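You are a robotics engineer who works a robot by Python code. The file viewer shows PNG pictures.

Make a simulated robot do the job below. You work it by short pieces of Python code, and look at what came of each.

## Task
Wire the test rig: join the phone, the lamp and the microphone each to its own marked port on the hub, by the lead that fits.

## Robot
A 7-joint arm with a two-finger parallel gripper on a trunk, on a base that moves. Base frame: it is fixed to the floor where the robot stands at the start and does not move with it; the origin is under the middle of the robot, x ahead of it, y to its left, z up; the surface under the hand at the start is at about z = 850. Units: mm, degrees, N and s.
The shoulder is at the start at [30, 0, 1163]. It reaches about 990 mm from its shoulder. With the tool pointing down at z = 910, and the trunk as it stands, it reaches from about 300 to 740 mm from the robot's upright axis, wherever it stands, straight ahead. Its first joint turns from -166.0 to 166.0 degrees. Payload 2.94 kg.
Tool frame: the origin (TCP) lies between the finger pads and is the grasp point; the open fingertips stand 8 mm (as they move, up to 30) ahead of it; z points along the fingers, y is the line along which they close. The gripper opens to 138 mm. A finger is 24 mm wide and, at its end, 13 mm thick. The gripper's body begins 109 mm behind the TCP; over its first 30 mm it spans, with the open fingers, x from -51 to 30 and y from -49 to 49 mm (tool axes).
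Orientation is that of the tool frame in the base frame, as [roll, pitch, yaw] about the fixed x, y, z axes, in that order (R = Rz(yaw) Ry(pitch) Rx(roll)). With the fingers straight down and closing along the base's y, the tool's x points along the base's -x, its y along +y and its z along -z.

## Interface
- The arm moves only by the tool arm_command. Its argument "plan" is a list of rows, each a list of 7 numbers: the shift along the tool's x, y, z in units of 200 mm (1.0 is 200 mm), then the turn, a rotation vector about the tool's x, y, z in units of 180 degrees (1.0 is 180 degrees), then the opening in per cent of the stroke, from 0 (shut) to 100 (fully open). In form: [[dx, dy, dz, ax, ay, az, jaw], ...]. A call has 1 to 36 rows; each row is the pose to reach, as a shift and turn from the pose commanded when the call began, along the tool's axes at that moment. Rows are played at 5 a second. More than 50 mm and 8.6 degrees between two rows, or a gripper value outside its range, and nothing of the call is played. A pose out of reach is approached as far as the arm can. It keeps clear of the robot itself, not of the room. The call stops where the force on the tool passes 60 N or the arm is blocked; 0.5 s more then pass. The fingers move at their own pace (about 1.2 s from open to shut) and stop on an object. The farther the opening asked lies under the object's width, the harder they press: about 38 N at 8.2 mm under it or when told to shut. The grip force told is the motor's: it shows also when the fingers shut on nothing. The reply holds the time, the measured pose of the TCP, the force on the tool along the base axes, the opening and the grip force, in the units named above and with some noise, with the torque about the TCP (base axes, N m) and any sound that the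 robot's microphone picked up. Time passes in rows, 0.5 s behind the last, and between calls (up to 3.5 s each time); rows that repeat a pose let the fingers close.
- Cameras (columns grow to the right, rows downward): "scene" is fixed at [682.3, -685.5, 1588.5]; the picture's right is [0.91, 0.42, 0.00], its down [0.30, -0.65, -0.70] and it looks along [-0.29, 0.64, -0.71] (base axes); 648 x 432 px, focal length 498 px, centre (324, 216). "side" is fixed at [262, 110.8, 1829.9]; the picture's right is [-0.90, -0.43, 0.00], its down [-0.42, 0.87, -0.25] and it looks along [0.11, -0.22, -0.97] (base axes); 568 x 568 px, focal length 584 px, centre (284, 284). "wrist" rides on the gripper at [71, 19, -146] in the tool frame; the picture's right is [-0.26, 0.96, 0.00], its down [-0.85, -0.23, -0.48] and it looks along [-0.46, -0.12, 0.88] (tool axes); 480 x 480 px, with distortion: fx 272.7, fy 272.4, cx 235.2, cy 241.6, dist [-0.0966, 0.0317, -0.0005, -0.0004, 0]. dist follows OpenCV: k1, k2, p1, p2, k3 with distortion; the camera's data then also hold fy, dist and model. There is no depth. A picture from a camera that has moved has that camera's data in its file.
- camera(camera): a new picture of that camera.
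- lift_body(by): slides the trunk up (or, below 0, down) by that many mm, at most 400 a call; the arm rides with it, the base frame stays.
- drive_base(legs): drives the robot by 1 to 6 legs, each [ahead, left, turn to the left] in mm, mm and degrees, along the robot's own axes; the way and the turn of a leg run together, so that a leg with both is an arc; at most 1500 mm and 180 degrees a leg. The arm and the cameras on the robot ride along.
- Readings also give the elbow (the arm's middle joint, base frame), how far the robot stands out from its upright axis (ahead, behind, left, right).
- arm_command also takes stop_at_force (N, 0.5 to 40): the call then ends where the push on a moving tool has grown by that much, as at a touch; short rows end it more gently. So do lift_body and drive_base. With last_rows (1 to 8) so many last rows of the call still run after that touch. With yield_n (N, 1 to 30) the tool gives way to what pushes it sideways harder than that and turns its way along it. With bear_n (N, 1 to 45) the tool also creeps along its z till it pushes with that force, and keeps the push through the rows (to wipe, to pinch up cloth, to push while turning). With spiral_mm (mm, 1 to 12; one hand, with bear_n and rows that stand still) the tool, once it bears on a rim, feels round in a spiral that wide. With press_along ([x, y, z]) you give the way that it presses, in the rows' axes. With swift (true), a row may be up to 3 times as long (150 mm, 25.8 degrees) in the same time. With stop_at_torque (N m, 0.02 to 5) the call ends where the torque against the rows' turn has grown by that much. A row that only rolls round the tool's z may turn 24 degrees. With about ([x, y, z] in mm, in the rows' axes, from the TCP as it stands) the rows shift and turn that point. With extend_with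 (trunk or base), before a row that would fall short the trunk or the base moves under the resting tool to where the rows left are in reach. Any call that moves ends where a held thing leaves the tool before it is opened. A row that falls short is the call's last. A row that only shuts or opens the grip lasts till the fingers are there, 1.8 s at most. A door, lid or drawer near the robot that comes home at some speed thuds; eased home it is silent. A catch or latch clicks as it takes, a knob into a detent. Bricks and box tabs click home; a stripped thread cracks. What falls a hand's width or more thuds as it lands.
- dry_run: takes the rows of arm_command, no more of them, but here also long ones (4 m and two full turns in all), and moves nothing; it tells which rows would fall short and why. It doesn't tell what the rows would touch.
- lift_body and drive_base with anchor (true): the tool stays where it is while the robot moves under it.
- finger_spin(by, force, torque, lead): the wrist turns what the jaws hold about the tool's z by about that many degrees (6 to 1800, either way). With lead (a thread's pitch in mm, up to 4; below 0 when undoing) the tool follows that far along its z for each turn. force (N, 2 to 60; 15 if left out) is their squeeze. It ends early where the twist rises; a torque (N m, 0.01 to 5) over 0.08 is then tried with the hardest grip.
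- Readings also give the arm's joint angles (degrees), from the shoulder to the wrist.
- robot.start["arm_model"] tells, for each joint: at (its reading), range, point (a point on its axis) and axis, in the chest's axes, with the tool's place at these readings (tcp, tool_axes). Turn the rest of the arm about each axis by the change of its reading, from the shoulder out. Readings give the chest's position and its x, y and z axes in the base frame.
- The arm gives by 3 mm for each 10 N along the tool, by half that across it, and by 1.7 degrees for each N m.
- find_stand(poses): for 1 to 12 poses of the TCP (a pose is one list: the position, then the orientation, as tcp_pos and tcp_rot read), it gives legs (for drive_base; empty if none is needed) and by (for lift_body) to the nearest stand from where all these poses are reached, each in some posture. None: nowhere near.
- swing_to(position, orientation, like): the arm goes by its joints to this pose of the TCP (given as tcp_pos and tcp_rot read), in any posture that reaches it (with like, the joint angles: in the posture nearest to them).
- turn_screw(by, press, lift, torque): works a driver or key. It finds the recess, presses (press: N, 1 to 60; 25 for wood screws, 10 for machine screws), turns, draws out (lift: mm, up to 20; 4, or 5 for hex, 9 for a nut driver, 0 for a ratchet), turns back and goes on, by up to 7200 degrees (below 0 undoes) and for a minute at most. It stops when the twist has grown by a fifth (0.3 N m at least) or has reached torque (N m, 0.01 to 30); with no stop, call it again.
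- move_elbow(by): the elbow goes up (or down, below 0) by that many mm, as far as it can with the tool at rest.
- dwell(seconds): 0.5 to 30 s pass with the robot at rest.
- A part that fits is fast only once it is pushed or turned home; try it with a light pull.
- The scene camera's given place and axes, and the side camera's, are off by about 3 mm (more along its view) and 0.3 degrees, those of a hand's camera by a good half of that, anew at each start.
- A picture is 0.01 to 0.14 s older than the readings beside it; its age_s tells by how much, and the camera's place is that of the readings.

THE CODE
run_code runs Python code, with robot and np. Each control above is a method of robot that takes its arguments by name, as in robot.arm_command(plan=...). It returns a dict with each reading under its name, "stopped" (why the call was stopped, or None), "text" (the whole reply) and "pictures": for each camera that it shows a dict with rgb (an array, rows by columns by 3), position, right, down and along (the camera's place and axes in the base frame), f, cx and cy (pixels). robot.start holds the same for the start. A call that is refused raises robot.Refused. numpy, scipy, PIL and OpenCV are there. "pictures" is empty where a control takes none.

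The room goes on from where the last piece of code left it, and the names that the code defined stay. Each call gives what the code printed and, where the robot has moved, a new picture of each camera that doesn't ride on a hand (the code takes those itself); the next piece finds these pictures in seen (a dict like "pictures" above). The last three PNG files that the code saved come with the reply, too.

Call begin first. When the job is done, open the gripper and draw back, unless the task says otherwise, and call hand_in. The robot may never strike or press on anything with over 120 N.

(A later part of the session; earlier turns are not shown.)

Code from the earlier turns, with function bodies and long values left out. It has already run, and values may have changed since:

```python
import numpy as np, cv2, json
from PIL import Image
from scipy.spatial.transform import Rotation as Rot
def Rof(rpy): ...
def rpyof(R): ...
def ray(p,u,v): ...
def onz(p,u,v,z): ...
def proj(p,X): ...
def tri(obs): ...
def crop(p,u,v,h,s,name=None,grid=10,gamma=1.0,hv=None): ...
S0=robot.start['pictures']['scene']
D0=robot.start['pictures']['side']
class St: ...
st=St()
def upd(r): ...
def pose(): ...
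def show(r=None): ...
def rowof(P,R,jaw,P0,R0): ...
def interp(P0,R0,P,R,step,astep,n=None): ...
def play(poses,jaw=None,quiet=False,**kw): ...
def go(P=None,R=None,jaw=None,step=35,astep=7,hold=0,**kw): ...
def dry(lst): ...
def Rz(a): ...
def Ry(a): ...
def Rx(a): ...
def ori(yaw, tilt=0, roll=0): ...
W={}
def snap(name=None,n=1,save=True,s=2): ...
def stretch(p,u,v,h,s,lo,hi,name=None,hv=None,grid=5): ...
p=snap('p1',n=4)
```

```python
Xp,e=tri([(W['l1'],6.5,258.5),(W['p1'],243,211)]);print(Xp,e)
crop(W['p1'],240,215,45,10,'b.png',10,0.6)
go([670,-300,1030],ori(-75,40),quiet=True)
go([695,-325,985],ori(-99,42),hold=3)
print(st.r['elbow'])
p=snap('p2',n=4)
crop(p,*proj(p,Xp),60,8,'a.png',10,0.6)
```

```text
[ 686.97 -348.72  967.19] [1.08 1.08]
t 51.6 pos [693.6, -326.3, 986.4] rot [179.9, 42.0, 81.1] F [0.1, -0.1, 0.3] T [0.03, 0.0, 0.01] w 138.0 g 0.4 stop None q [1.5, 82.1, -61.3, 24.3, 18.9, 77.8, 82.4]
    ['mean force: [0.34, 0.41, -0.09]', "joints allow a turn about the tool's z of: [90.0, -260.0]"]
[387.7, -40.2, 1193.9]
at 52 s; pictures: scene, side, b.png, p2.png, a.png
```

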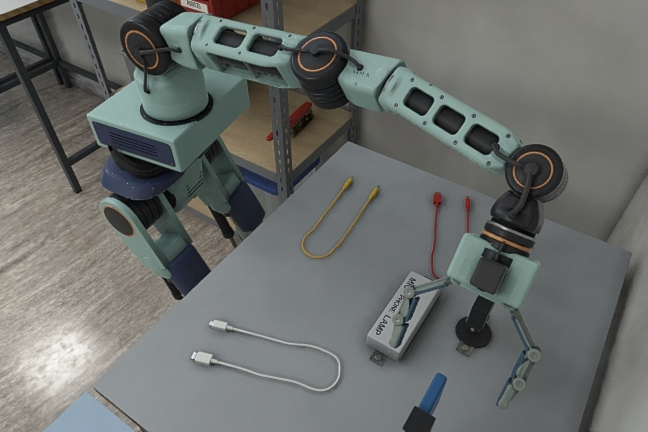

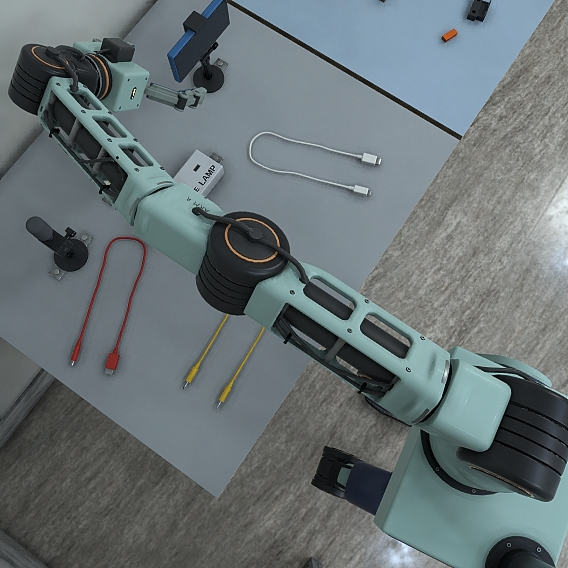

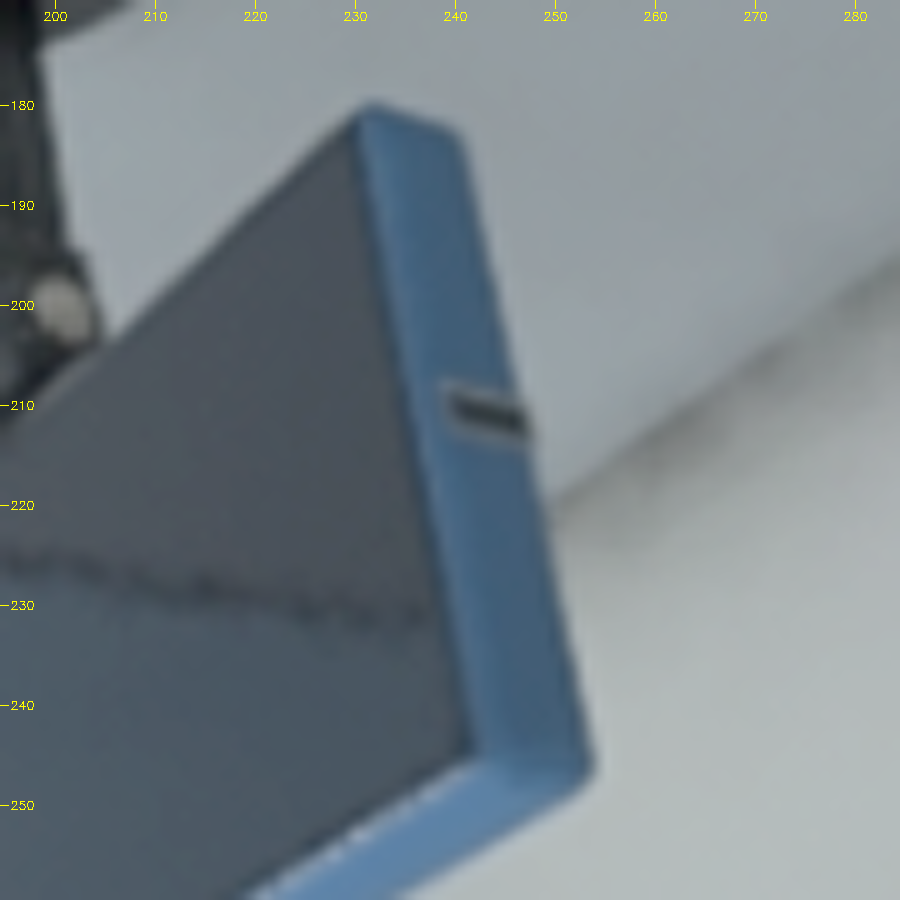

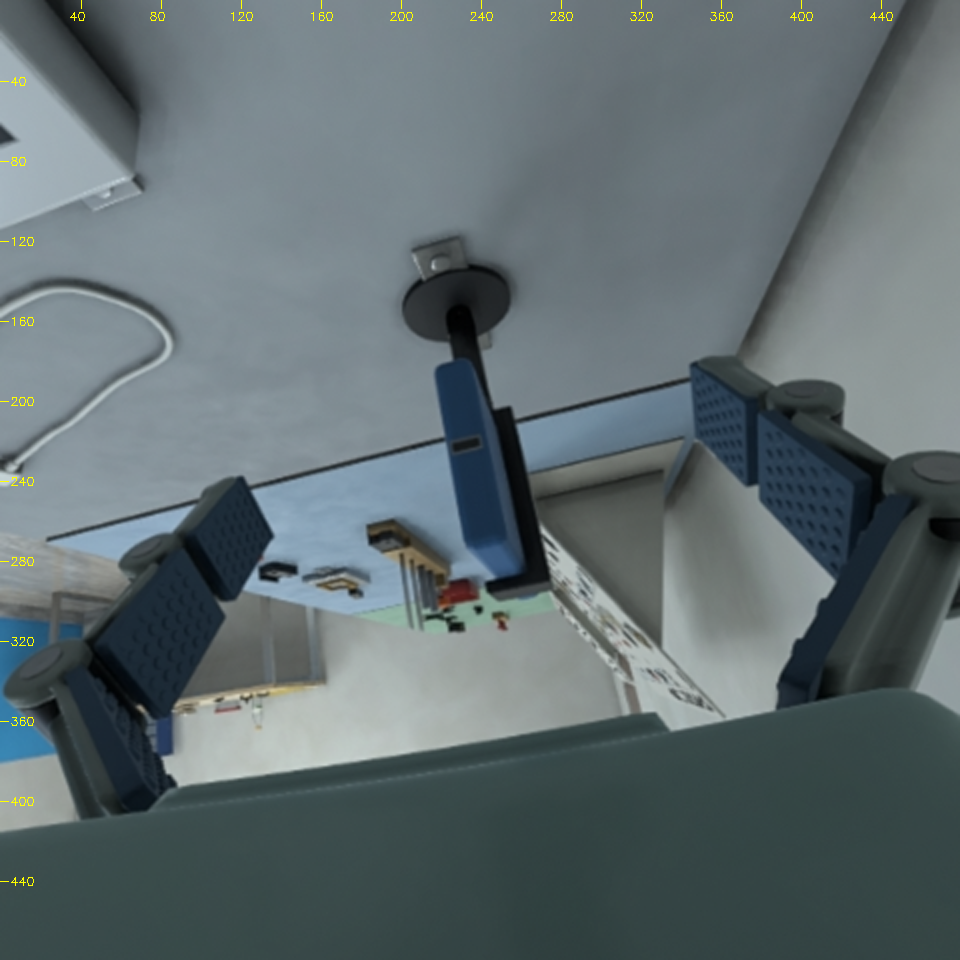

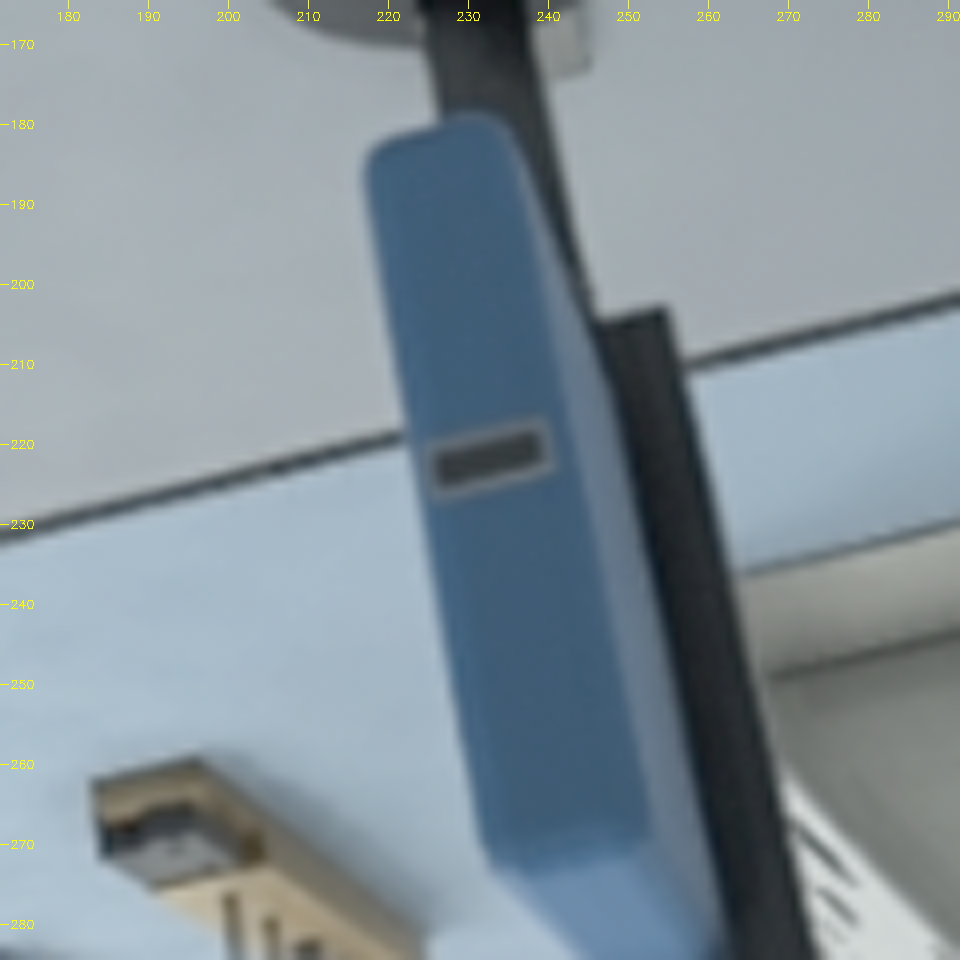

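```python
go([680,-315,1050],ori(-95,30),quiet=True)
go([665,-350,1050],ori(-99,10),hold=3)
p=snap('p3',n=4)
go([620,-330,1060],ori(-60,20),quiet=True)
go([590,-340,1040],ori(-9,30),quiet=True)
go([620,-365,985],ori(-9,45),hold=3)
p=snap('p4',n=4)
go([560,-330,1010],ori(-9,45),quiet=True)
go([560,-190,1000],ori(-9,45),quiet=True)
go([600,-187,925],ori(-9,45),hold=3)
p=snap('h3',n=4)
```

```text
FELL SHORT
t 53.5 pos [670.2, -339.2, 1049.1] rot [179.9, 18.7, 82.7] F [0.1, -1.0, 0.6] T [0.03, -0.02, 0.04] w 138.0 g 0.0 stop None q [17.7, 75.5, -51.5, 8.8, 32.2, 93.0, 70.8]
    ['out of reach, approached as far as the arm can: row 2 (row 2: the arm is stretched; short by 3.0 mm and 2.0 degrees)', "joints allow a turn about the tool's z of: [100.0, -240.0]"]
t 58.8 pos [621.1, -362.1, 983.8] rot [179.6, 44.9, 170.7] F [-0.8, -1.6, 0.1] T [0.03, -0.02, 0.01] w 138.0 g 0.1 stop None q [56.5, 42.9, 22.9, 97.1, 64.9, 10.0, -96.8]
    ['mean force: [0.5, -0.11, -0.21]', "joints allow a turn about the tool's z of: [280.0, -200.0]"]
t 62.6 pos [600.3, -186.5, 925.9] rot [179.6, 44.9, 170.6] F [0.5, -0.3, -0.6] T [0.01, -0.03, 0.0] w 138.0 g 0.2 stop None q [72.8, 63.3, 63.4, 120.0, 44.0, -35.8, -90.0]
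    ['mean force: [0.43, -0.34, -0.45]', "joints allow a turn about the tool's z of: [310.0, -290.0]"]
at 63 s; pictures: scene, side, p3.png, p4.png, h3.png
```

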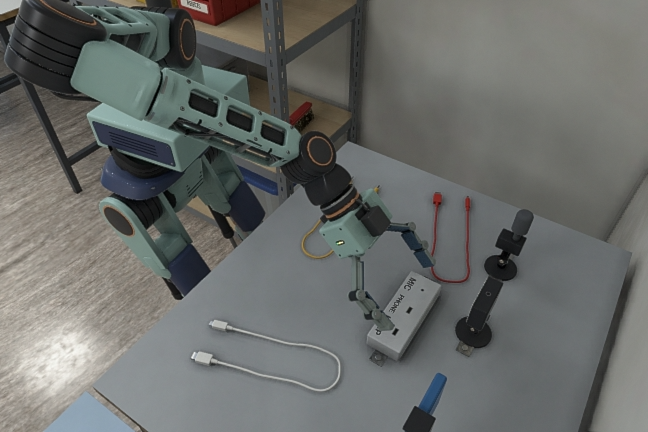

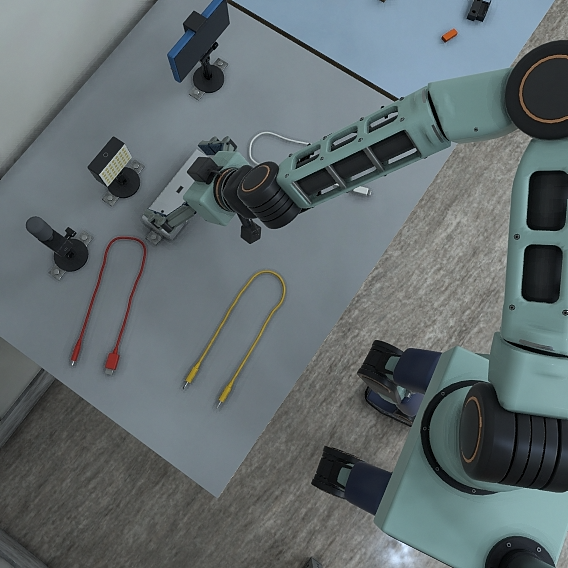

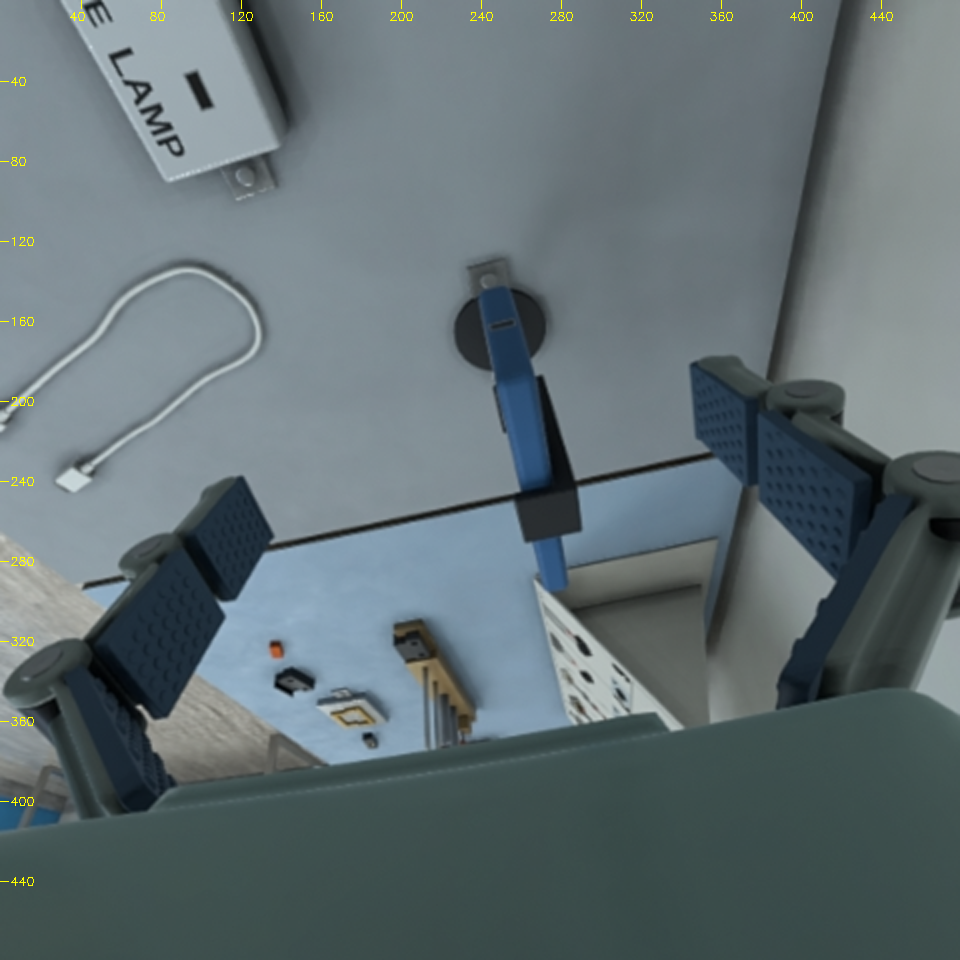

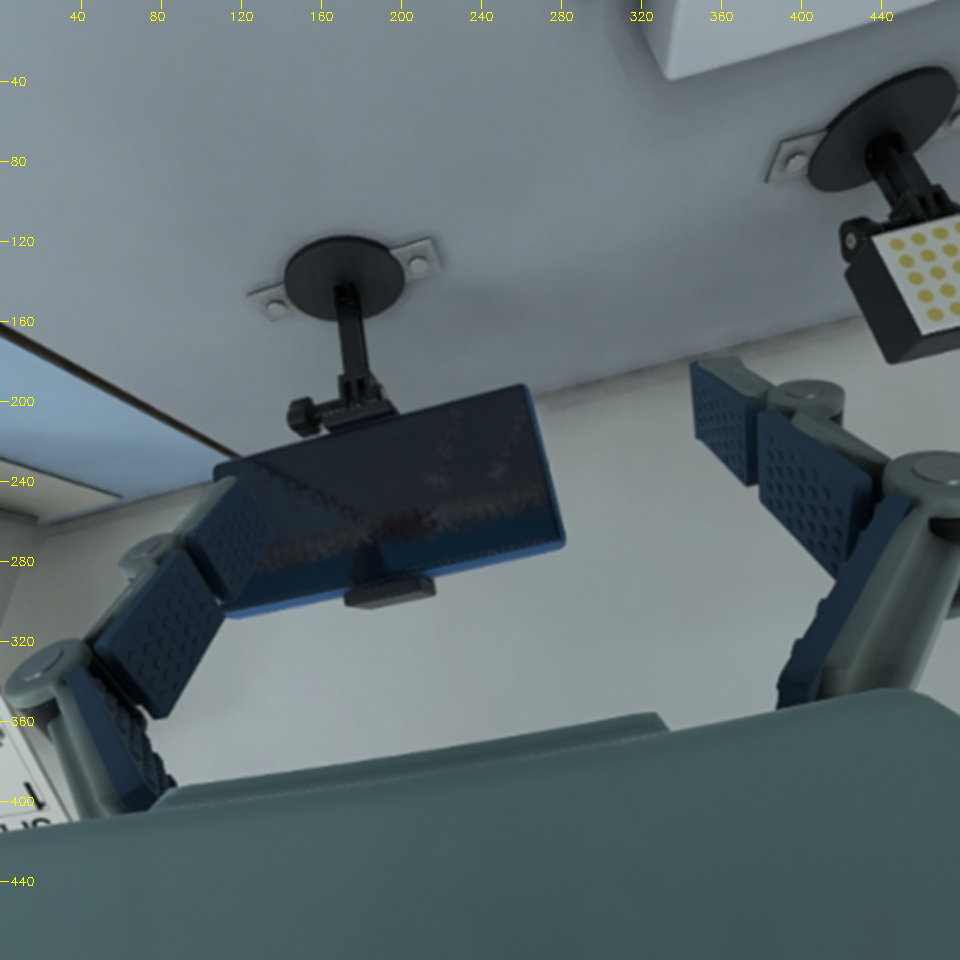

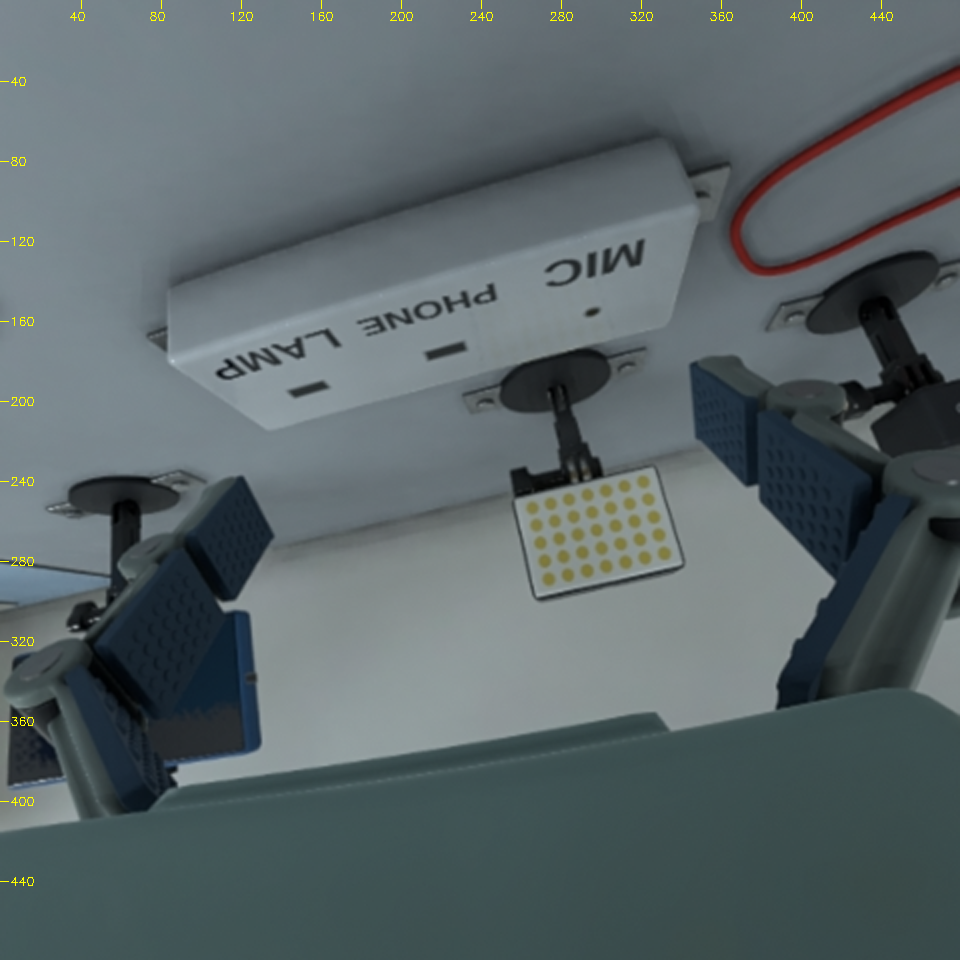

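```python
from scipy import ndimage as ndi
from scipy.optimize import least_squares
def blob(p,u,v,h,dark=True,fill=False,frac=0.5):
    g=p['rgb'].astype(float).mean(2)
    u0,v0=int(round(u))-h,int(round(v))-h
    if u0<0 or v0<0 or u0+2*h+1>g.shape[1] or v0+2*h+1>g.shape[0]:
        g=cv2.copyMakeBorder(g,50,50,50,50,cv2.BORDER_REPLICATE); c=g[v0+50:v0+51+2*h,u0+50:u0+51+2*h]
    else: c=g[v0:v0+2*h+1,u0:u0+2*h+1]
    s=8;c=cv2.resize(c,None,fx=s,fy=s,interpolation=cv2.INTER_CUBIC)
    bg=np.median(c); m0=c[(h-min(h,5))*s:(h+min(h,5)+1)*s,(h-min(h,5))*s:(h+min(h,5)+1)*s]
    fg=m0.min() if dark else m0.max()
    th=bg+(fg-bg)*frac
    m=c<th if dark else c>th
    if fill: m=ndi.binary_fill_holes(m)
    lab,n=ndi.label(m)
    cs=ndi.center_of_mass(m,lab,range(1,n+1))
    ar=ndi.sum(m,lab,range(1,n+1))
    d=[np.hypot(a[0]-(h+.5)*s,a[1]-(h+.5)*s)+(1000 if A<2*s*s else 0) for a,A in zip(cs,ar)]
    i=int(np.argmin(d))
    return np.array([u0+(cs[i][1]+.5)/s-.5,v0+(cs[i][0]+.5)/s-.5]),ar[i]/s/s
PT={'hm':[619.7,-137.5,871],'hp':[611.4,-187.2,871],'hl':[603.6,-236.8,871],'ms':[709,-1,923],'ls':[721.6,-164.2,952],'ps':[687,-348.7,967]}
vis={'hm':['h0','h1','h2','h3','m1','m4','l1','m3'],'hp':['w1','h0','h1','h2','h3','m4','l1','m3'],'hl':['w1','h0','h1','h2','h3','l1','p3'],'ms':['m1','m2','m3','m4','l1'],'ls':['h0','l1','m4'],'ps':['l1','p1','p2','p3']}
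OB=[];tiles=[]
for k,vs in vis.items():
    for w in vs:
        p=W[w];u,v=proj(p,PT[k])
        if k[0]=='h': c,a=blob(p,u,v,18 if k!='hm' and w!='m3' else 9)
        elif k=='ps': c,a=blob(p,u,v,10,dark=False,fill=True,frac=.4)
        else: c,a=blob(p,u,v,10,dark=False,fill=True,frac=.35)
        OB.append([k,w,c])
        t=crop(p,*c,14,5,None,0,0.7); 
        x=(c[0]-round(c[0])+14.5)*5;y=(c[1]-round(c[1])+14.5)*5
        cv2.drawMarker(t,(int(x),int(y)),(255,0,0),0,8,1);cv2.putText(t,f'{len(OB)-1} {k} {w}',(2,12),0,.45,(255,255,0),1);tiles.append(t)
        print(len(OB)-1,k,w,c,c-[u,v],round(a))
def sheet(tiles,n,name):
    tiles=list(tiles)
    while len(tiles)%n: tiles.append(np.zeros_like(tiles[0]))
    Image.fromarray(np.vstack([np.hstack(tiles[i:i+n]) for i in range(0,len(tiles),n)])).save(name)
sheet(tiles,8,'a.png')
```

```text
0 hm h0 [318.92 210.32] [-0.14  1.83] 15
1 hm h1 [ 96.66 135.21] [-7.47  0.31] 35
2 hm h2 [ 72.53 141.66] [-7.34  2.65] 38
3 hm h3 [296.47 154.6 ] [1.92 7.78] 34
4 hm m1 [ 32.65 177.4 ] [-4.76 -6.72] 6
5 hm m4 [ 61.58 113.51] [-7.91 -1.02] 22
6 hm l1 [202.8  17.4] [-4.77 -6.3 ] 33
7 hm m3 [ 62.22 229.29] [ 0.2  -6.76] 106
8 hp w1 [378.08 327.21] [1.29 4.13] 17
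9 hp h0 [268.54 222.51] [-1.71  2.32] 71
10 hp h1 [175.57 108.34] [-4.95 -2.02] 273
11 hp h2 [164.82 109.32] [-4.47 -0.35] 390
12 hp h3 [222.62 175.04] [-0.93  9.24] 98
13 hp m4 [ 16.55 129.74] [-9.39 -0.56] 82
14 hp l1 [139.41  38.9 ] [-6.92 -5.2 ] 163
15 hp m3 [ 46.83 256.04] [-5.14  5.78] 18
16 hl w1 [347.99 330.31] [0.6  4.09] 17
17 hl h0 [219.64 234.41] [-3.52  2.43] 65
18 hl h1 [264.38  81.59] [ 0.76 -3.47] 306
19 hl h2 [271.58  77.03] [ 2.75 -2.16] 450
20 hl h3 [153.88 194.19] [-3.29  9.32] 94
21 hl l1 [80.66 60.55] [-9.15 -4.45] 146
22 hl p3 [99.15 44.81] [-7.04 -1.49] 121
23 ms m1 [255.69 224.03] [-0.69  0.74] 51
24 ms m2 [256.73 233.98] [0.38 0.25] 72
25 ms m3 [210.75 239.87] [ 0.8  -1.08] 42
26 ms m4 [242.02 158.6 ] [0.18 0.71] 26
27 ms l1 [436.58  67.23] [-0.86 -5.96] 182
28 ls h0 [342.84 336.87] [-1.11 -7.03] 136
29 ls l1 [230.4  193.42] [-4.03  0.14] 109
30 ls m4 [102.36 249.09] [-0.2  0.9] 126
31 ps l1 [ 14.84 264.25] [6.84 6.69] 70
32 ps p1 [250.24 210.56] [ 7.59 -1.39] 129
33 ps p2 [229.1  223.36] [-3.04 -0.97] 192
34 ps p3 [242.99 165.76] [-6.33 -0.65] 53
at 63 s; pictures: a.png
```

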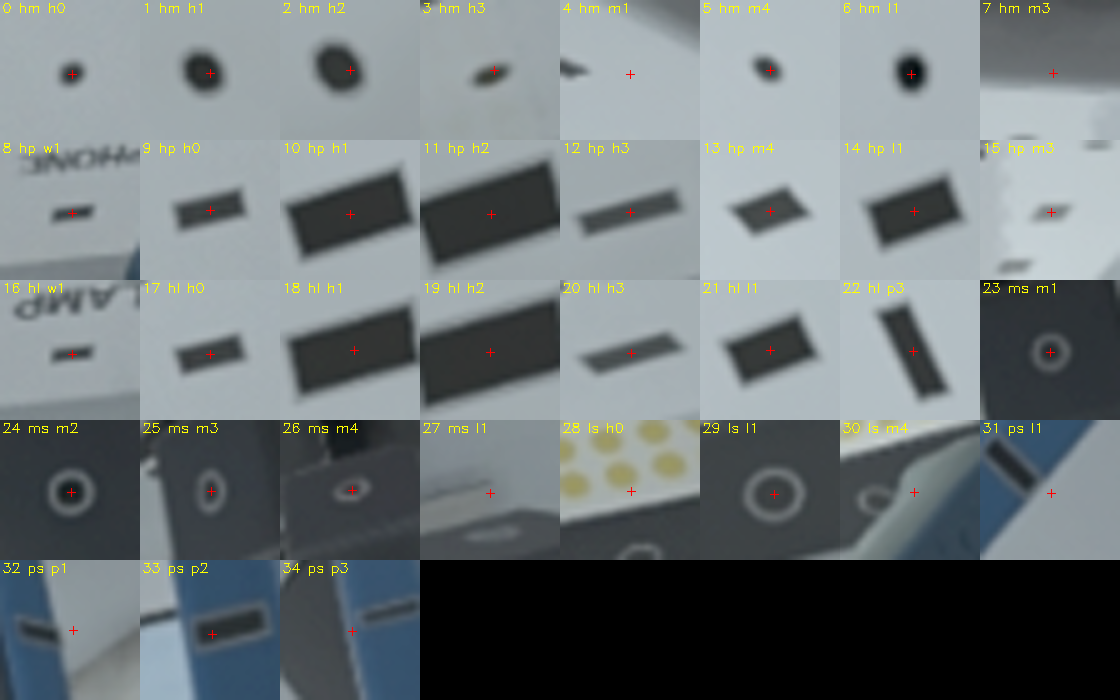

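```python
def redo(i,u,v,h,**kw):
    OB[i][2]=blob(W[OB[i][1]],u,v,h,**kw)[0]
for i in (1,2,3,5,6): redo(i,*OB[i][2],9)
redo(4,31,192.5,7); redo(7,56,242,4)
for i in (10,11,18,19): redo(i,*OB[i][2],20)
redo(27,437,75,5,dark=False,fill=True,frac=.35)
redo(28,344.5,350.5,6,dark=False,fill=True,frac=.35)
OB[30][2]=np.array([94.8,250.6])
redo(31,6.5,258.5,7,frac=.55);redo(32,243.3,211,4,frac=.55);redo(33,232.5,221.7,9,frac=.5);redo(34,250.5,161.8,6,frac=.55)
def obsheet(OB,name):
    tiles=[]
    for i,(k,w,c) in enumerate(OB):
        t=crop(W[w],*c,14,5,None,0,0.7)
        x=(c[0]-round(c[0])+14.5)*5;y=(c[1]-round(c[1])+14.5)*5
        cv2.drawMarker(t,(int(x),int(y)),(255,0,0),0,8,1);cv2.putText(t,f'{i} {k} {w}',(2,12),0,.45,(255,255,0),1);tiles.append(t)
    sheet(tiles,8,name)
obsheet(OB,'a.png')
CAL=np.zeros(6)
def cal(p,x=None):
    x=CAL if x is None else x
    C=np.stack([p['right'],p['down'],p['along']],1)
    q=dict(p);q['position']=np.array(p['position'])+C@x[:3]
    C2=C@Rot.from_rotvec(np.radians(x[3:6])).as_matrix()
    q['right'],q['down'],q['along']=C2.T
    return q
keys=list(PT)
def res(x,prior=True):
    r=[]
    for k,w,c in OB:
        X=x[6+3*keys.index(k):9+3*keys.index(k)]
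        r+=list(proj(cal(W[w],x),X)-c)
    if prior: r+=list(x[:3]/2*0.5)+list(x[3:6]/0.2*0.5)
    return np.array(r)
x0=np.concatenate([np.zeros(6)]+[PT[k] for k in keys])
s=least_squares(res,x0,loss='soft_l1',f_scale=1)
print(s.x[:6]);print(dict(zip(keys,s.x[6:].reshape(-1,3))))
for o,r in zip(OB,res(s.x,False).reshape(-1,2)): print(o[0],o[1],r,end='; ')
```

```text
[ 0.91  0.6   1.98 -0.1   0.24 -0.29]
{'hm': array([ 617.86, -138.24,  880.4 ]), 'hp': array([ 610.05, -187.64,  880.54]), 'hl': array([ 602.35, -236.89,  881.08]), 'ms': array([710.92,  -0.34, 923.88]), 'ls': array([ 718.16, -164.35,  960.92]), 'ps': array([ 689.89, -347.41,  967.75])}
hm h0 [ 0.16 -0.5 ]; hm h1 [1.02 0.73]; hm h2 [-1.55 -0.82]; hm h3 [-0.31 -0.34]; hm m1 [-0.88 -0.41]; hm m4 [-0.23  0.7 ]; hm l1 [ 0.69 -0.1 ]; hm m3 [0.55 0.62]; hp w1 [-0.8  -0.35]; hp h0 [ 0.18 -0.45]; hp h1 [0.9  1.12]; hp h2 [-1.06 -0.67]; hp h3 [-0.21 -0.33]; hp m4 [-0.34  0.71]; hp l1 [ 0.26 -0.13]; hp m3 [0.52 0.55]; hl w1 [-0.39 -0.11]; hl h0 [ 0.38 -0.19]; hl h1 [0.49 1.41]; hl h2 [-0.63 -0.75]; hl h3 [0.42 0.09]; hl l1 [-0.17 -0.1 ]; hl p3 [0.31 0.69]; ms m1 [ 0.26 -0.72]; ms m2 [-0.76 -0.3 ]; ms m3 [-0.55  0.49]; ms m4 [-0.26 -0.57]; ms l1 [3.44 3.42]; ls h0 [ 0.02 -1.04]; ls l1 [0.13 0.18]; ls m4 [-0.2   0.73]; ps l1 [ 0.01 -0.61]; ps p1 [ 0.82 -0.13]; ps p2 [0.59 0.02]; ps p3 [-0.57  0.69];
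at 63 s; pictures: a.png
```

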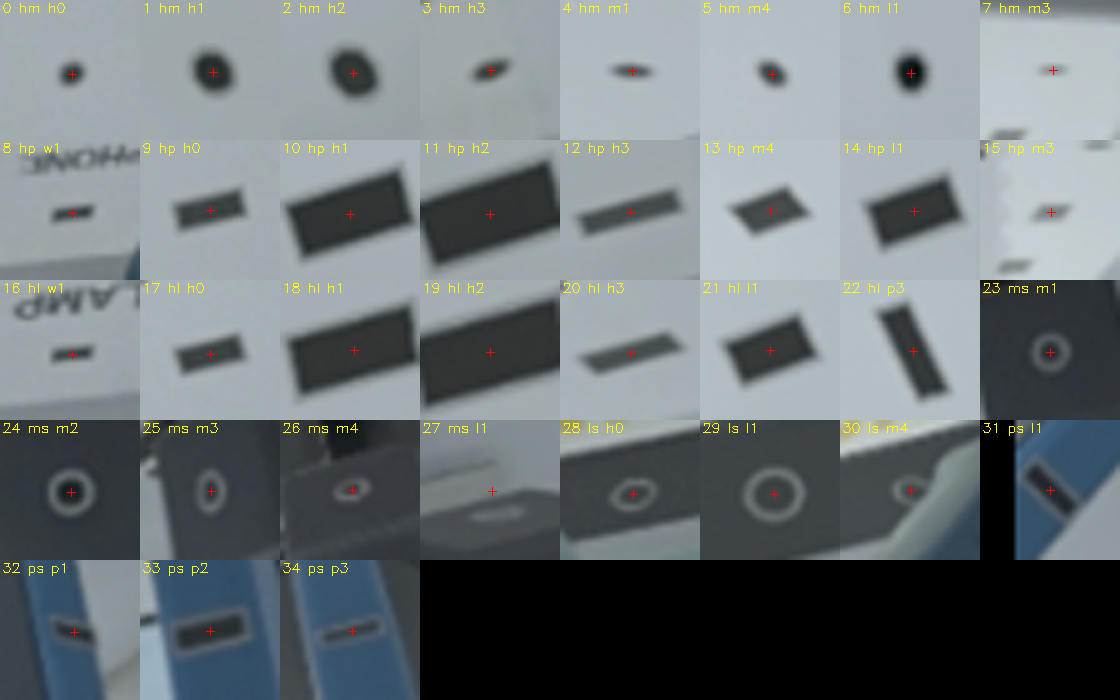

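```python
OB[27][2]=np.array([437.3,75.7])
s=least_squares(res,s.x,loss='soft_l1',f_scale=1)
CAL=s.x[:6].copy();PT=dict(zip(keys,s.x[6:].reshape(-1,3)));print(CAL,PT)
d=PT['hm']-PT['hl'];YAW=-np.degrees(np.arctan2(d[0],d[1]));print('yaw',YAW,np.linalg.norm(d))
def ortho(p,C,ex,ey,hx,hy,s=6,gamma=0.7,grid=10,calib=True):
    # picture of plane through C; ex to the right, ey up
    q=cal(p) if ('dist' in p and calib) else p
    xs=np.arange(-hx*s,hx*s+1)/s;ys=-np.arange(-hy*s,hy*s+1)/s
    X,Y=np.meshgrid(xs,ys)
    P=np.array(C)+X.reshape(-1,1)*np.array(ex)+Y.reshape(-1,1)*np.array(ey)
    uv=proj(q,P).reshape(*X.shape,2).astype(np.float32)
    im=cv2.remap(p['rgb'],uv[...,0],uv[...,1],cv2.INTER_CUBIC)
    im=(255*(im/255.)**gamma).astype(np.uint8)
    if grid:
        ov=im.copy()
        for x in range(-(hx//grid)*grid,hx+1,grid):
            cv2.line(ov,(int((x+hx)*s),0),(int((x+hx)*s),im.shape[0]),(255,255,0) if x else (255,0,0),1)
        for y in range(-(hy//grid)*grid,hy+1,grid):
            cv2.line(ov,(0,int((hy-y)*s)),(im.shape[1],int((hy-y)*s)),(255,255,0) if y else (255,0,0),1)
        im=cv2.addWeighted(im,.7,ov,.3,0)
        for x in range(-(hx//grid)*grid,hx+1,grid): cv2.putText(im,str(x),(int((x+hx)*s)+2,12),0,.35,(255,255,0),1)
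        for y in range(-(hy//grid)*grid,hy+1,grid): cv2.putText(im,str(y),(2,int((hy-y)*s)-2),0,.35,(255,255,0),1)
    return im
def hv(a): return np.array([np.cos(np.radians(a)),np.sin(np.radians(a)),0])
N=hv(YAW);T=hv(YAW+90);Z=np.array([0,0,1.])
sheet([ortho(W[w],PT['ms'],-T,Z,22,22,7) for w in ('m1','m2','m3','m4')],4,'a.png')
sheet([ortho(W[w],PT['ls'],-T,N,40,25,6) for w in ('h0','l1','m4','p1')],2,'b.png')
sheet([ortho(W[w],PT['ps'],-N,Z,20,50,6) for w in ('l1','p1','p2','p3','h3')],5,'c.png')
```

```text
[ 0.92  0.42  2.01 -0.12  0.25 -0.33] {'hm': array([ 617.87, -138.23,  880.34]), 'hp': array([ 610.09, -187.64,  880.48]), 'hl': array([ 602.4 , -236.89,  881.02]), 'ms': array([711.8 ,  -0.65, 923.57]), 'ls': array([ 718.1 , -164.24,  960.94]), 'ps': array([ 689.95, -347.39,  967.68])}
yaw -8.914248381848042 99.8664432192219
at 63 s; pictures: a.png, b.png, c.png
```

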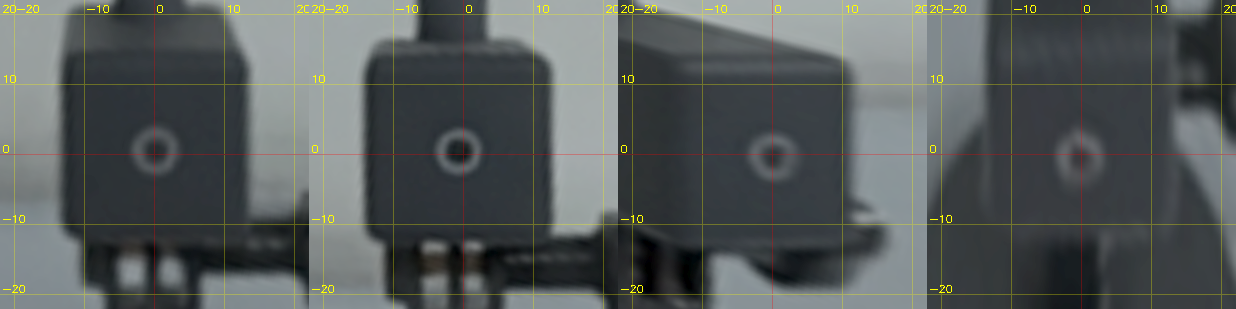

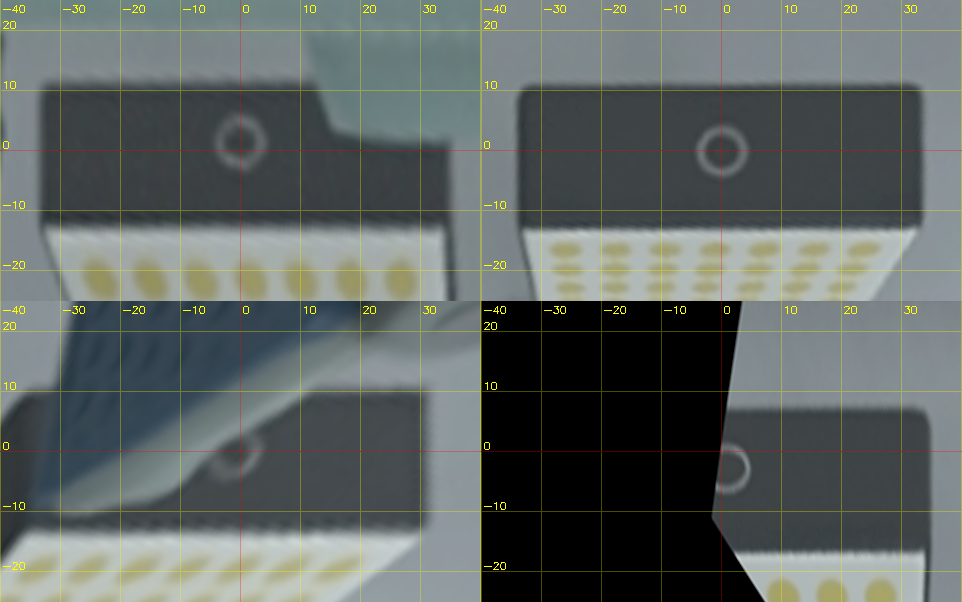

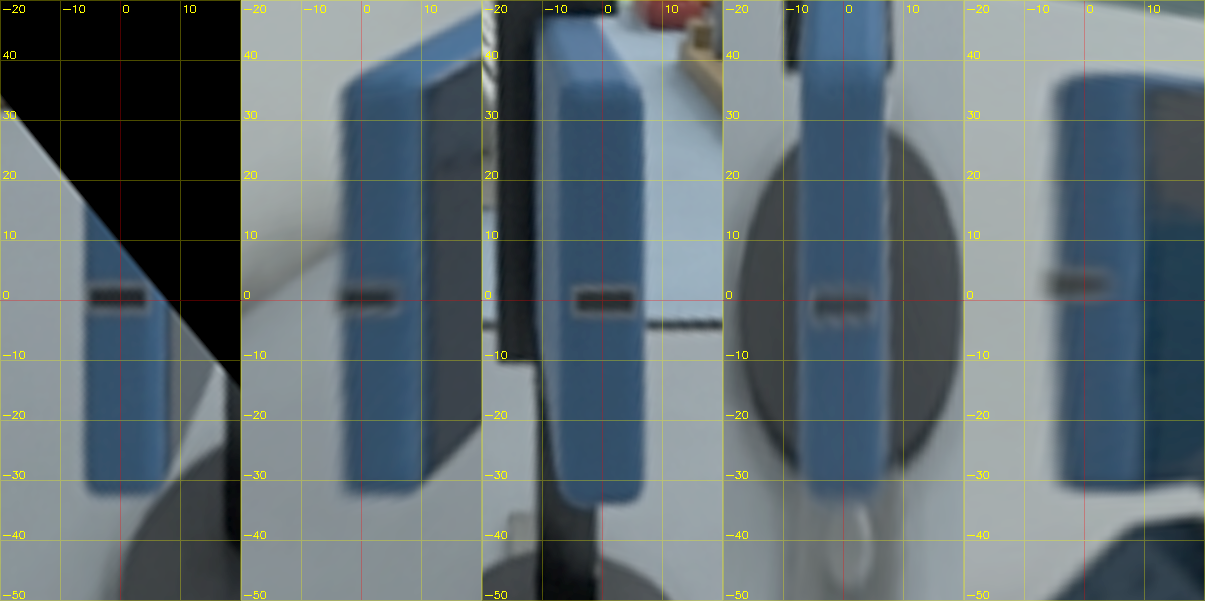

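```python
sheet([ortho(W[w],PT['ps']-T*70+Z*35,-T,N,90,22,6) for w in ('p3','p2','p1')]+[ortho(W['p4'],PT['ps']-T*70-N*7,-T,Z,90,22,6)[:,:]],1,'a.png')
X_,Y_=np.array([1.,0,0]),np.array([0,1.,0])
sheet([ortho(W['r1'],[605,130,857],X_,Y_,60,45,7),ortho(W['y1'],[415,90,855],X_,Y_,60,45,7)],1,'b.png')
sheet([ortho(W['w2'],[330,-365,857],X_,Y_,50,55,7)],1,'c.png')
```

```text
at 63 s; pictures: a.png, b.png, c.png
```

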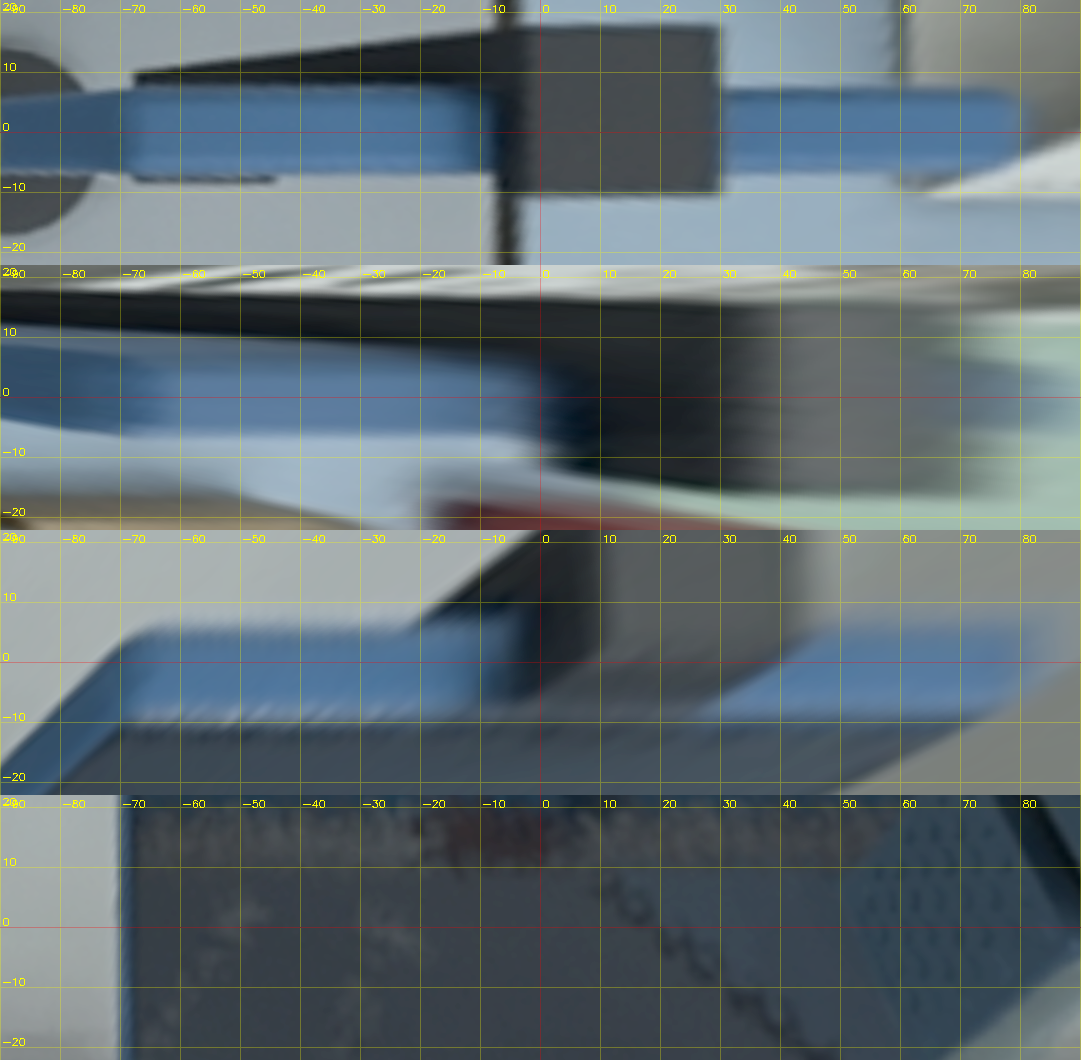

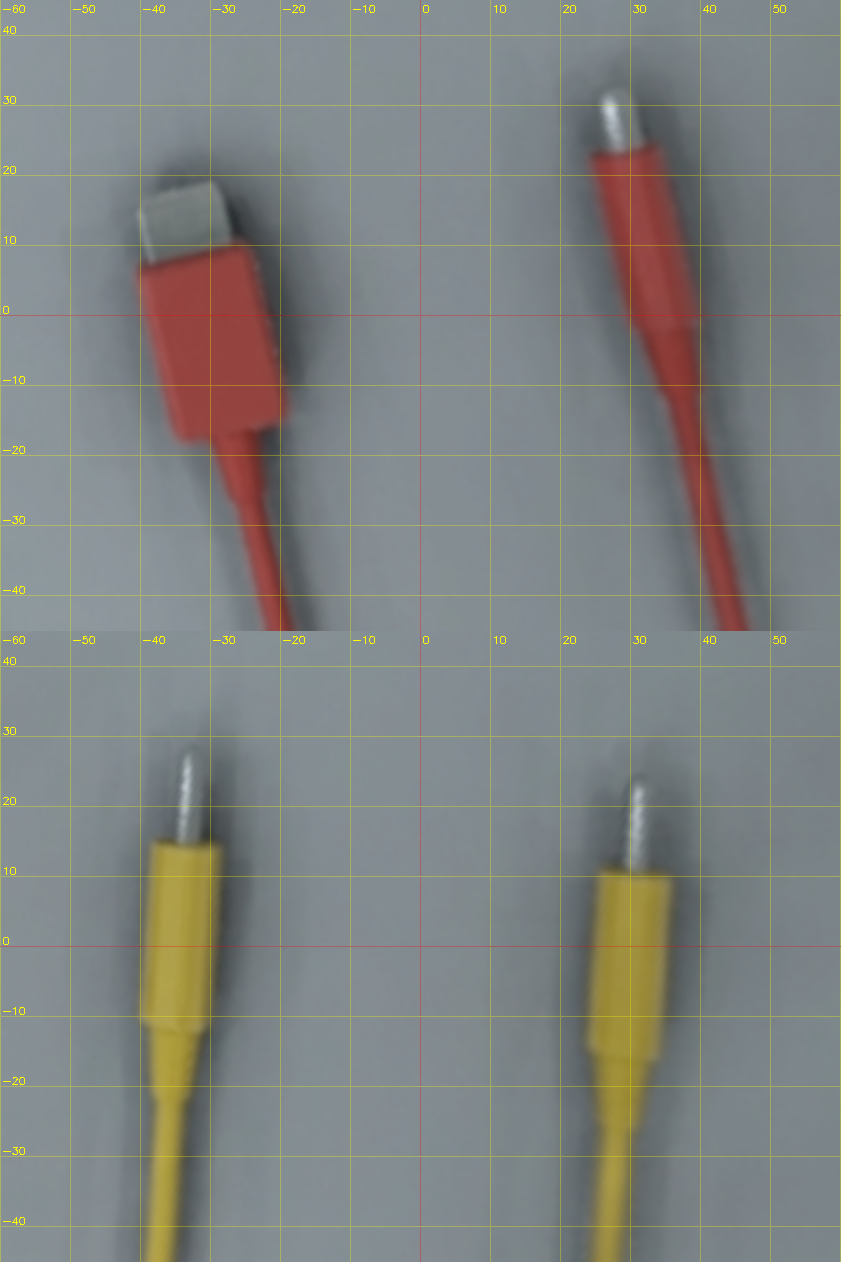

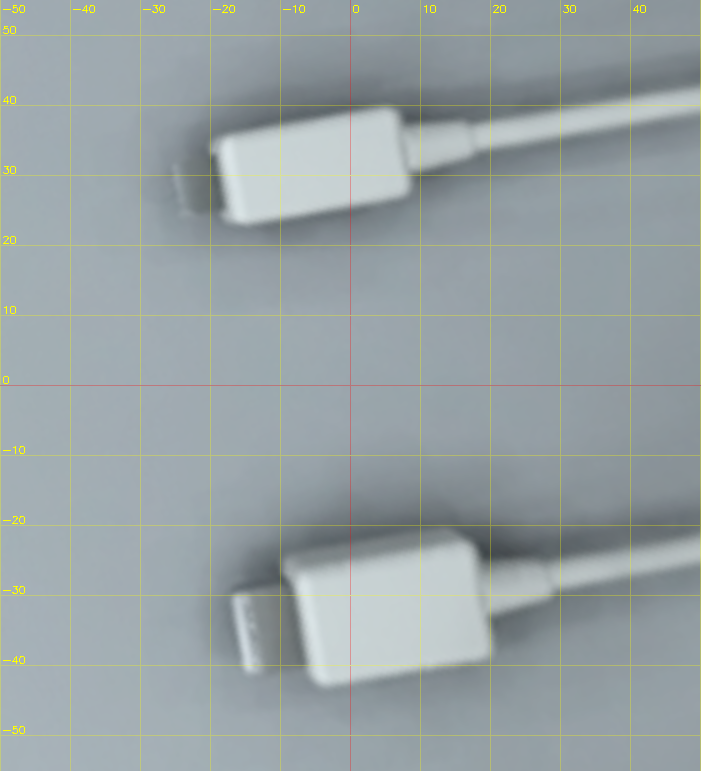

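```python
go([560,-190,980],ori(-9,40),quiet=True)
go([450,-230,960],ori(-9,0),quiet=True)
def grip(mm,n=2):
    return play([(st.P,st.R)]*n,jaw=mm/138*100,quiet=True)
grip(16);show()
go([450,-230,900],hold=2)
p=snap('f16',n=2)
r=go([450,-230,865],step=3,stop_at_force=3)
print(r['text'])
show(upd(robot.dwell(seconds=.6)))
p=snap('f16t',n=2)
```

```text
t 66.6 pos [448.3, -225.8, 962.4] rot [179.7, 0.0, 170.8] F [0.2, -0.6, 0.2] T [0.0, 0.03, 0.01] w 16.1 g 0.1 stop None q [75.7, 50.4, 66.5, 106.4, 126.9, -61.5, -158.5]
    ['mean force: [-0.14, 0.02, 0.1]', "joints allow a turn about the tool's z of: [350.0, -20.0]"]
t 67.6 pos [449.6, -226.2, 902.1] rot [179.7, 0.0, 170.9] F [-0.9, 0.1, -0.4] T [0.0, 0.0, 0.02] w 16.1 g 0.0 stop None q [72.2, 55.4, 60.7, 107.2, 120.9, -56.3, -154.9]
    ['mean force: [0.32, 0.3, -0.68]', "joints allow a turn about the tool's z of: [350.0, -20.0]"]
t 70.0 pos [450.9, -225.9, 879.2] rot [179.7, 0.0, 170.9] F [0.1, -0.2, 1.2] T [-0.04, -0.01, 0.03] w 16.1 g 0.0 stop stopped in row 10: the force on the tool changed by as much as was asked; the commanded pose now lies on the row's line, as far along as the tool got q [70.8, 57.6, 58.3, 106.8, 118.5, -54.4, -153.8]
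    ["joints allow a turn about the tool's z of: [350.0, -20.0]", "stopped in row 10: the force on the tool changed by as much as was asked; the commanded pose now lies on the row's line, as far along as the tool got"]
t: 70.0
tcp_pos: [450.9, -225.9, 879.2]
tcp_rot: [179.7, 0.0, 170.9]
force: [0.1, -0.2, 1.2]
ft_torque: [-0.04, -0.01, 0.03]
width: 16.1
grasp_force: 0.0
joint angles: [70.8, 57.6, 58.3, 106.8, 118.5, -54.4, -153.8]
elbow: [160.6, -289.8, 1341.2]
joints allow a turn about the tool's z of: [350.0, -20.0]
trunk travel left (down, up): [-383.0, 71.0]
robot x, y, heading: [-1.4, -1.3, 0.1]
stands out: [504.0, 283.0, 283.0, 358.0]
chest position: [0.4, -1.2, 1162.2]
chest axes: [[1.0, 0.0, 0.0001], [0.0, 1.0, 0.0], [-0.0001, 0.0, 1.0]]
stopped in row 10: the force on the tool changed by as much as was asked; the commanded pose now lies on the row's line, as far along as the tool got
t 70.6 pos [450.9, -225.9, 879.3] rot [179.7, 0.0, 170.9] F [0.1, 0.5, 0.2] T [-0.02, 0.01, -0.02] w 16.1 g 0.0 stop None q [70.8, 57.6, 58.3, 106.8, 118.5, -54.4, -153.8]
    ['mean force: [0.2, -0.35, 0.39]']
at 71 s; pictures: scene, side, f16.png, f16t.png
```

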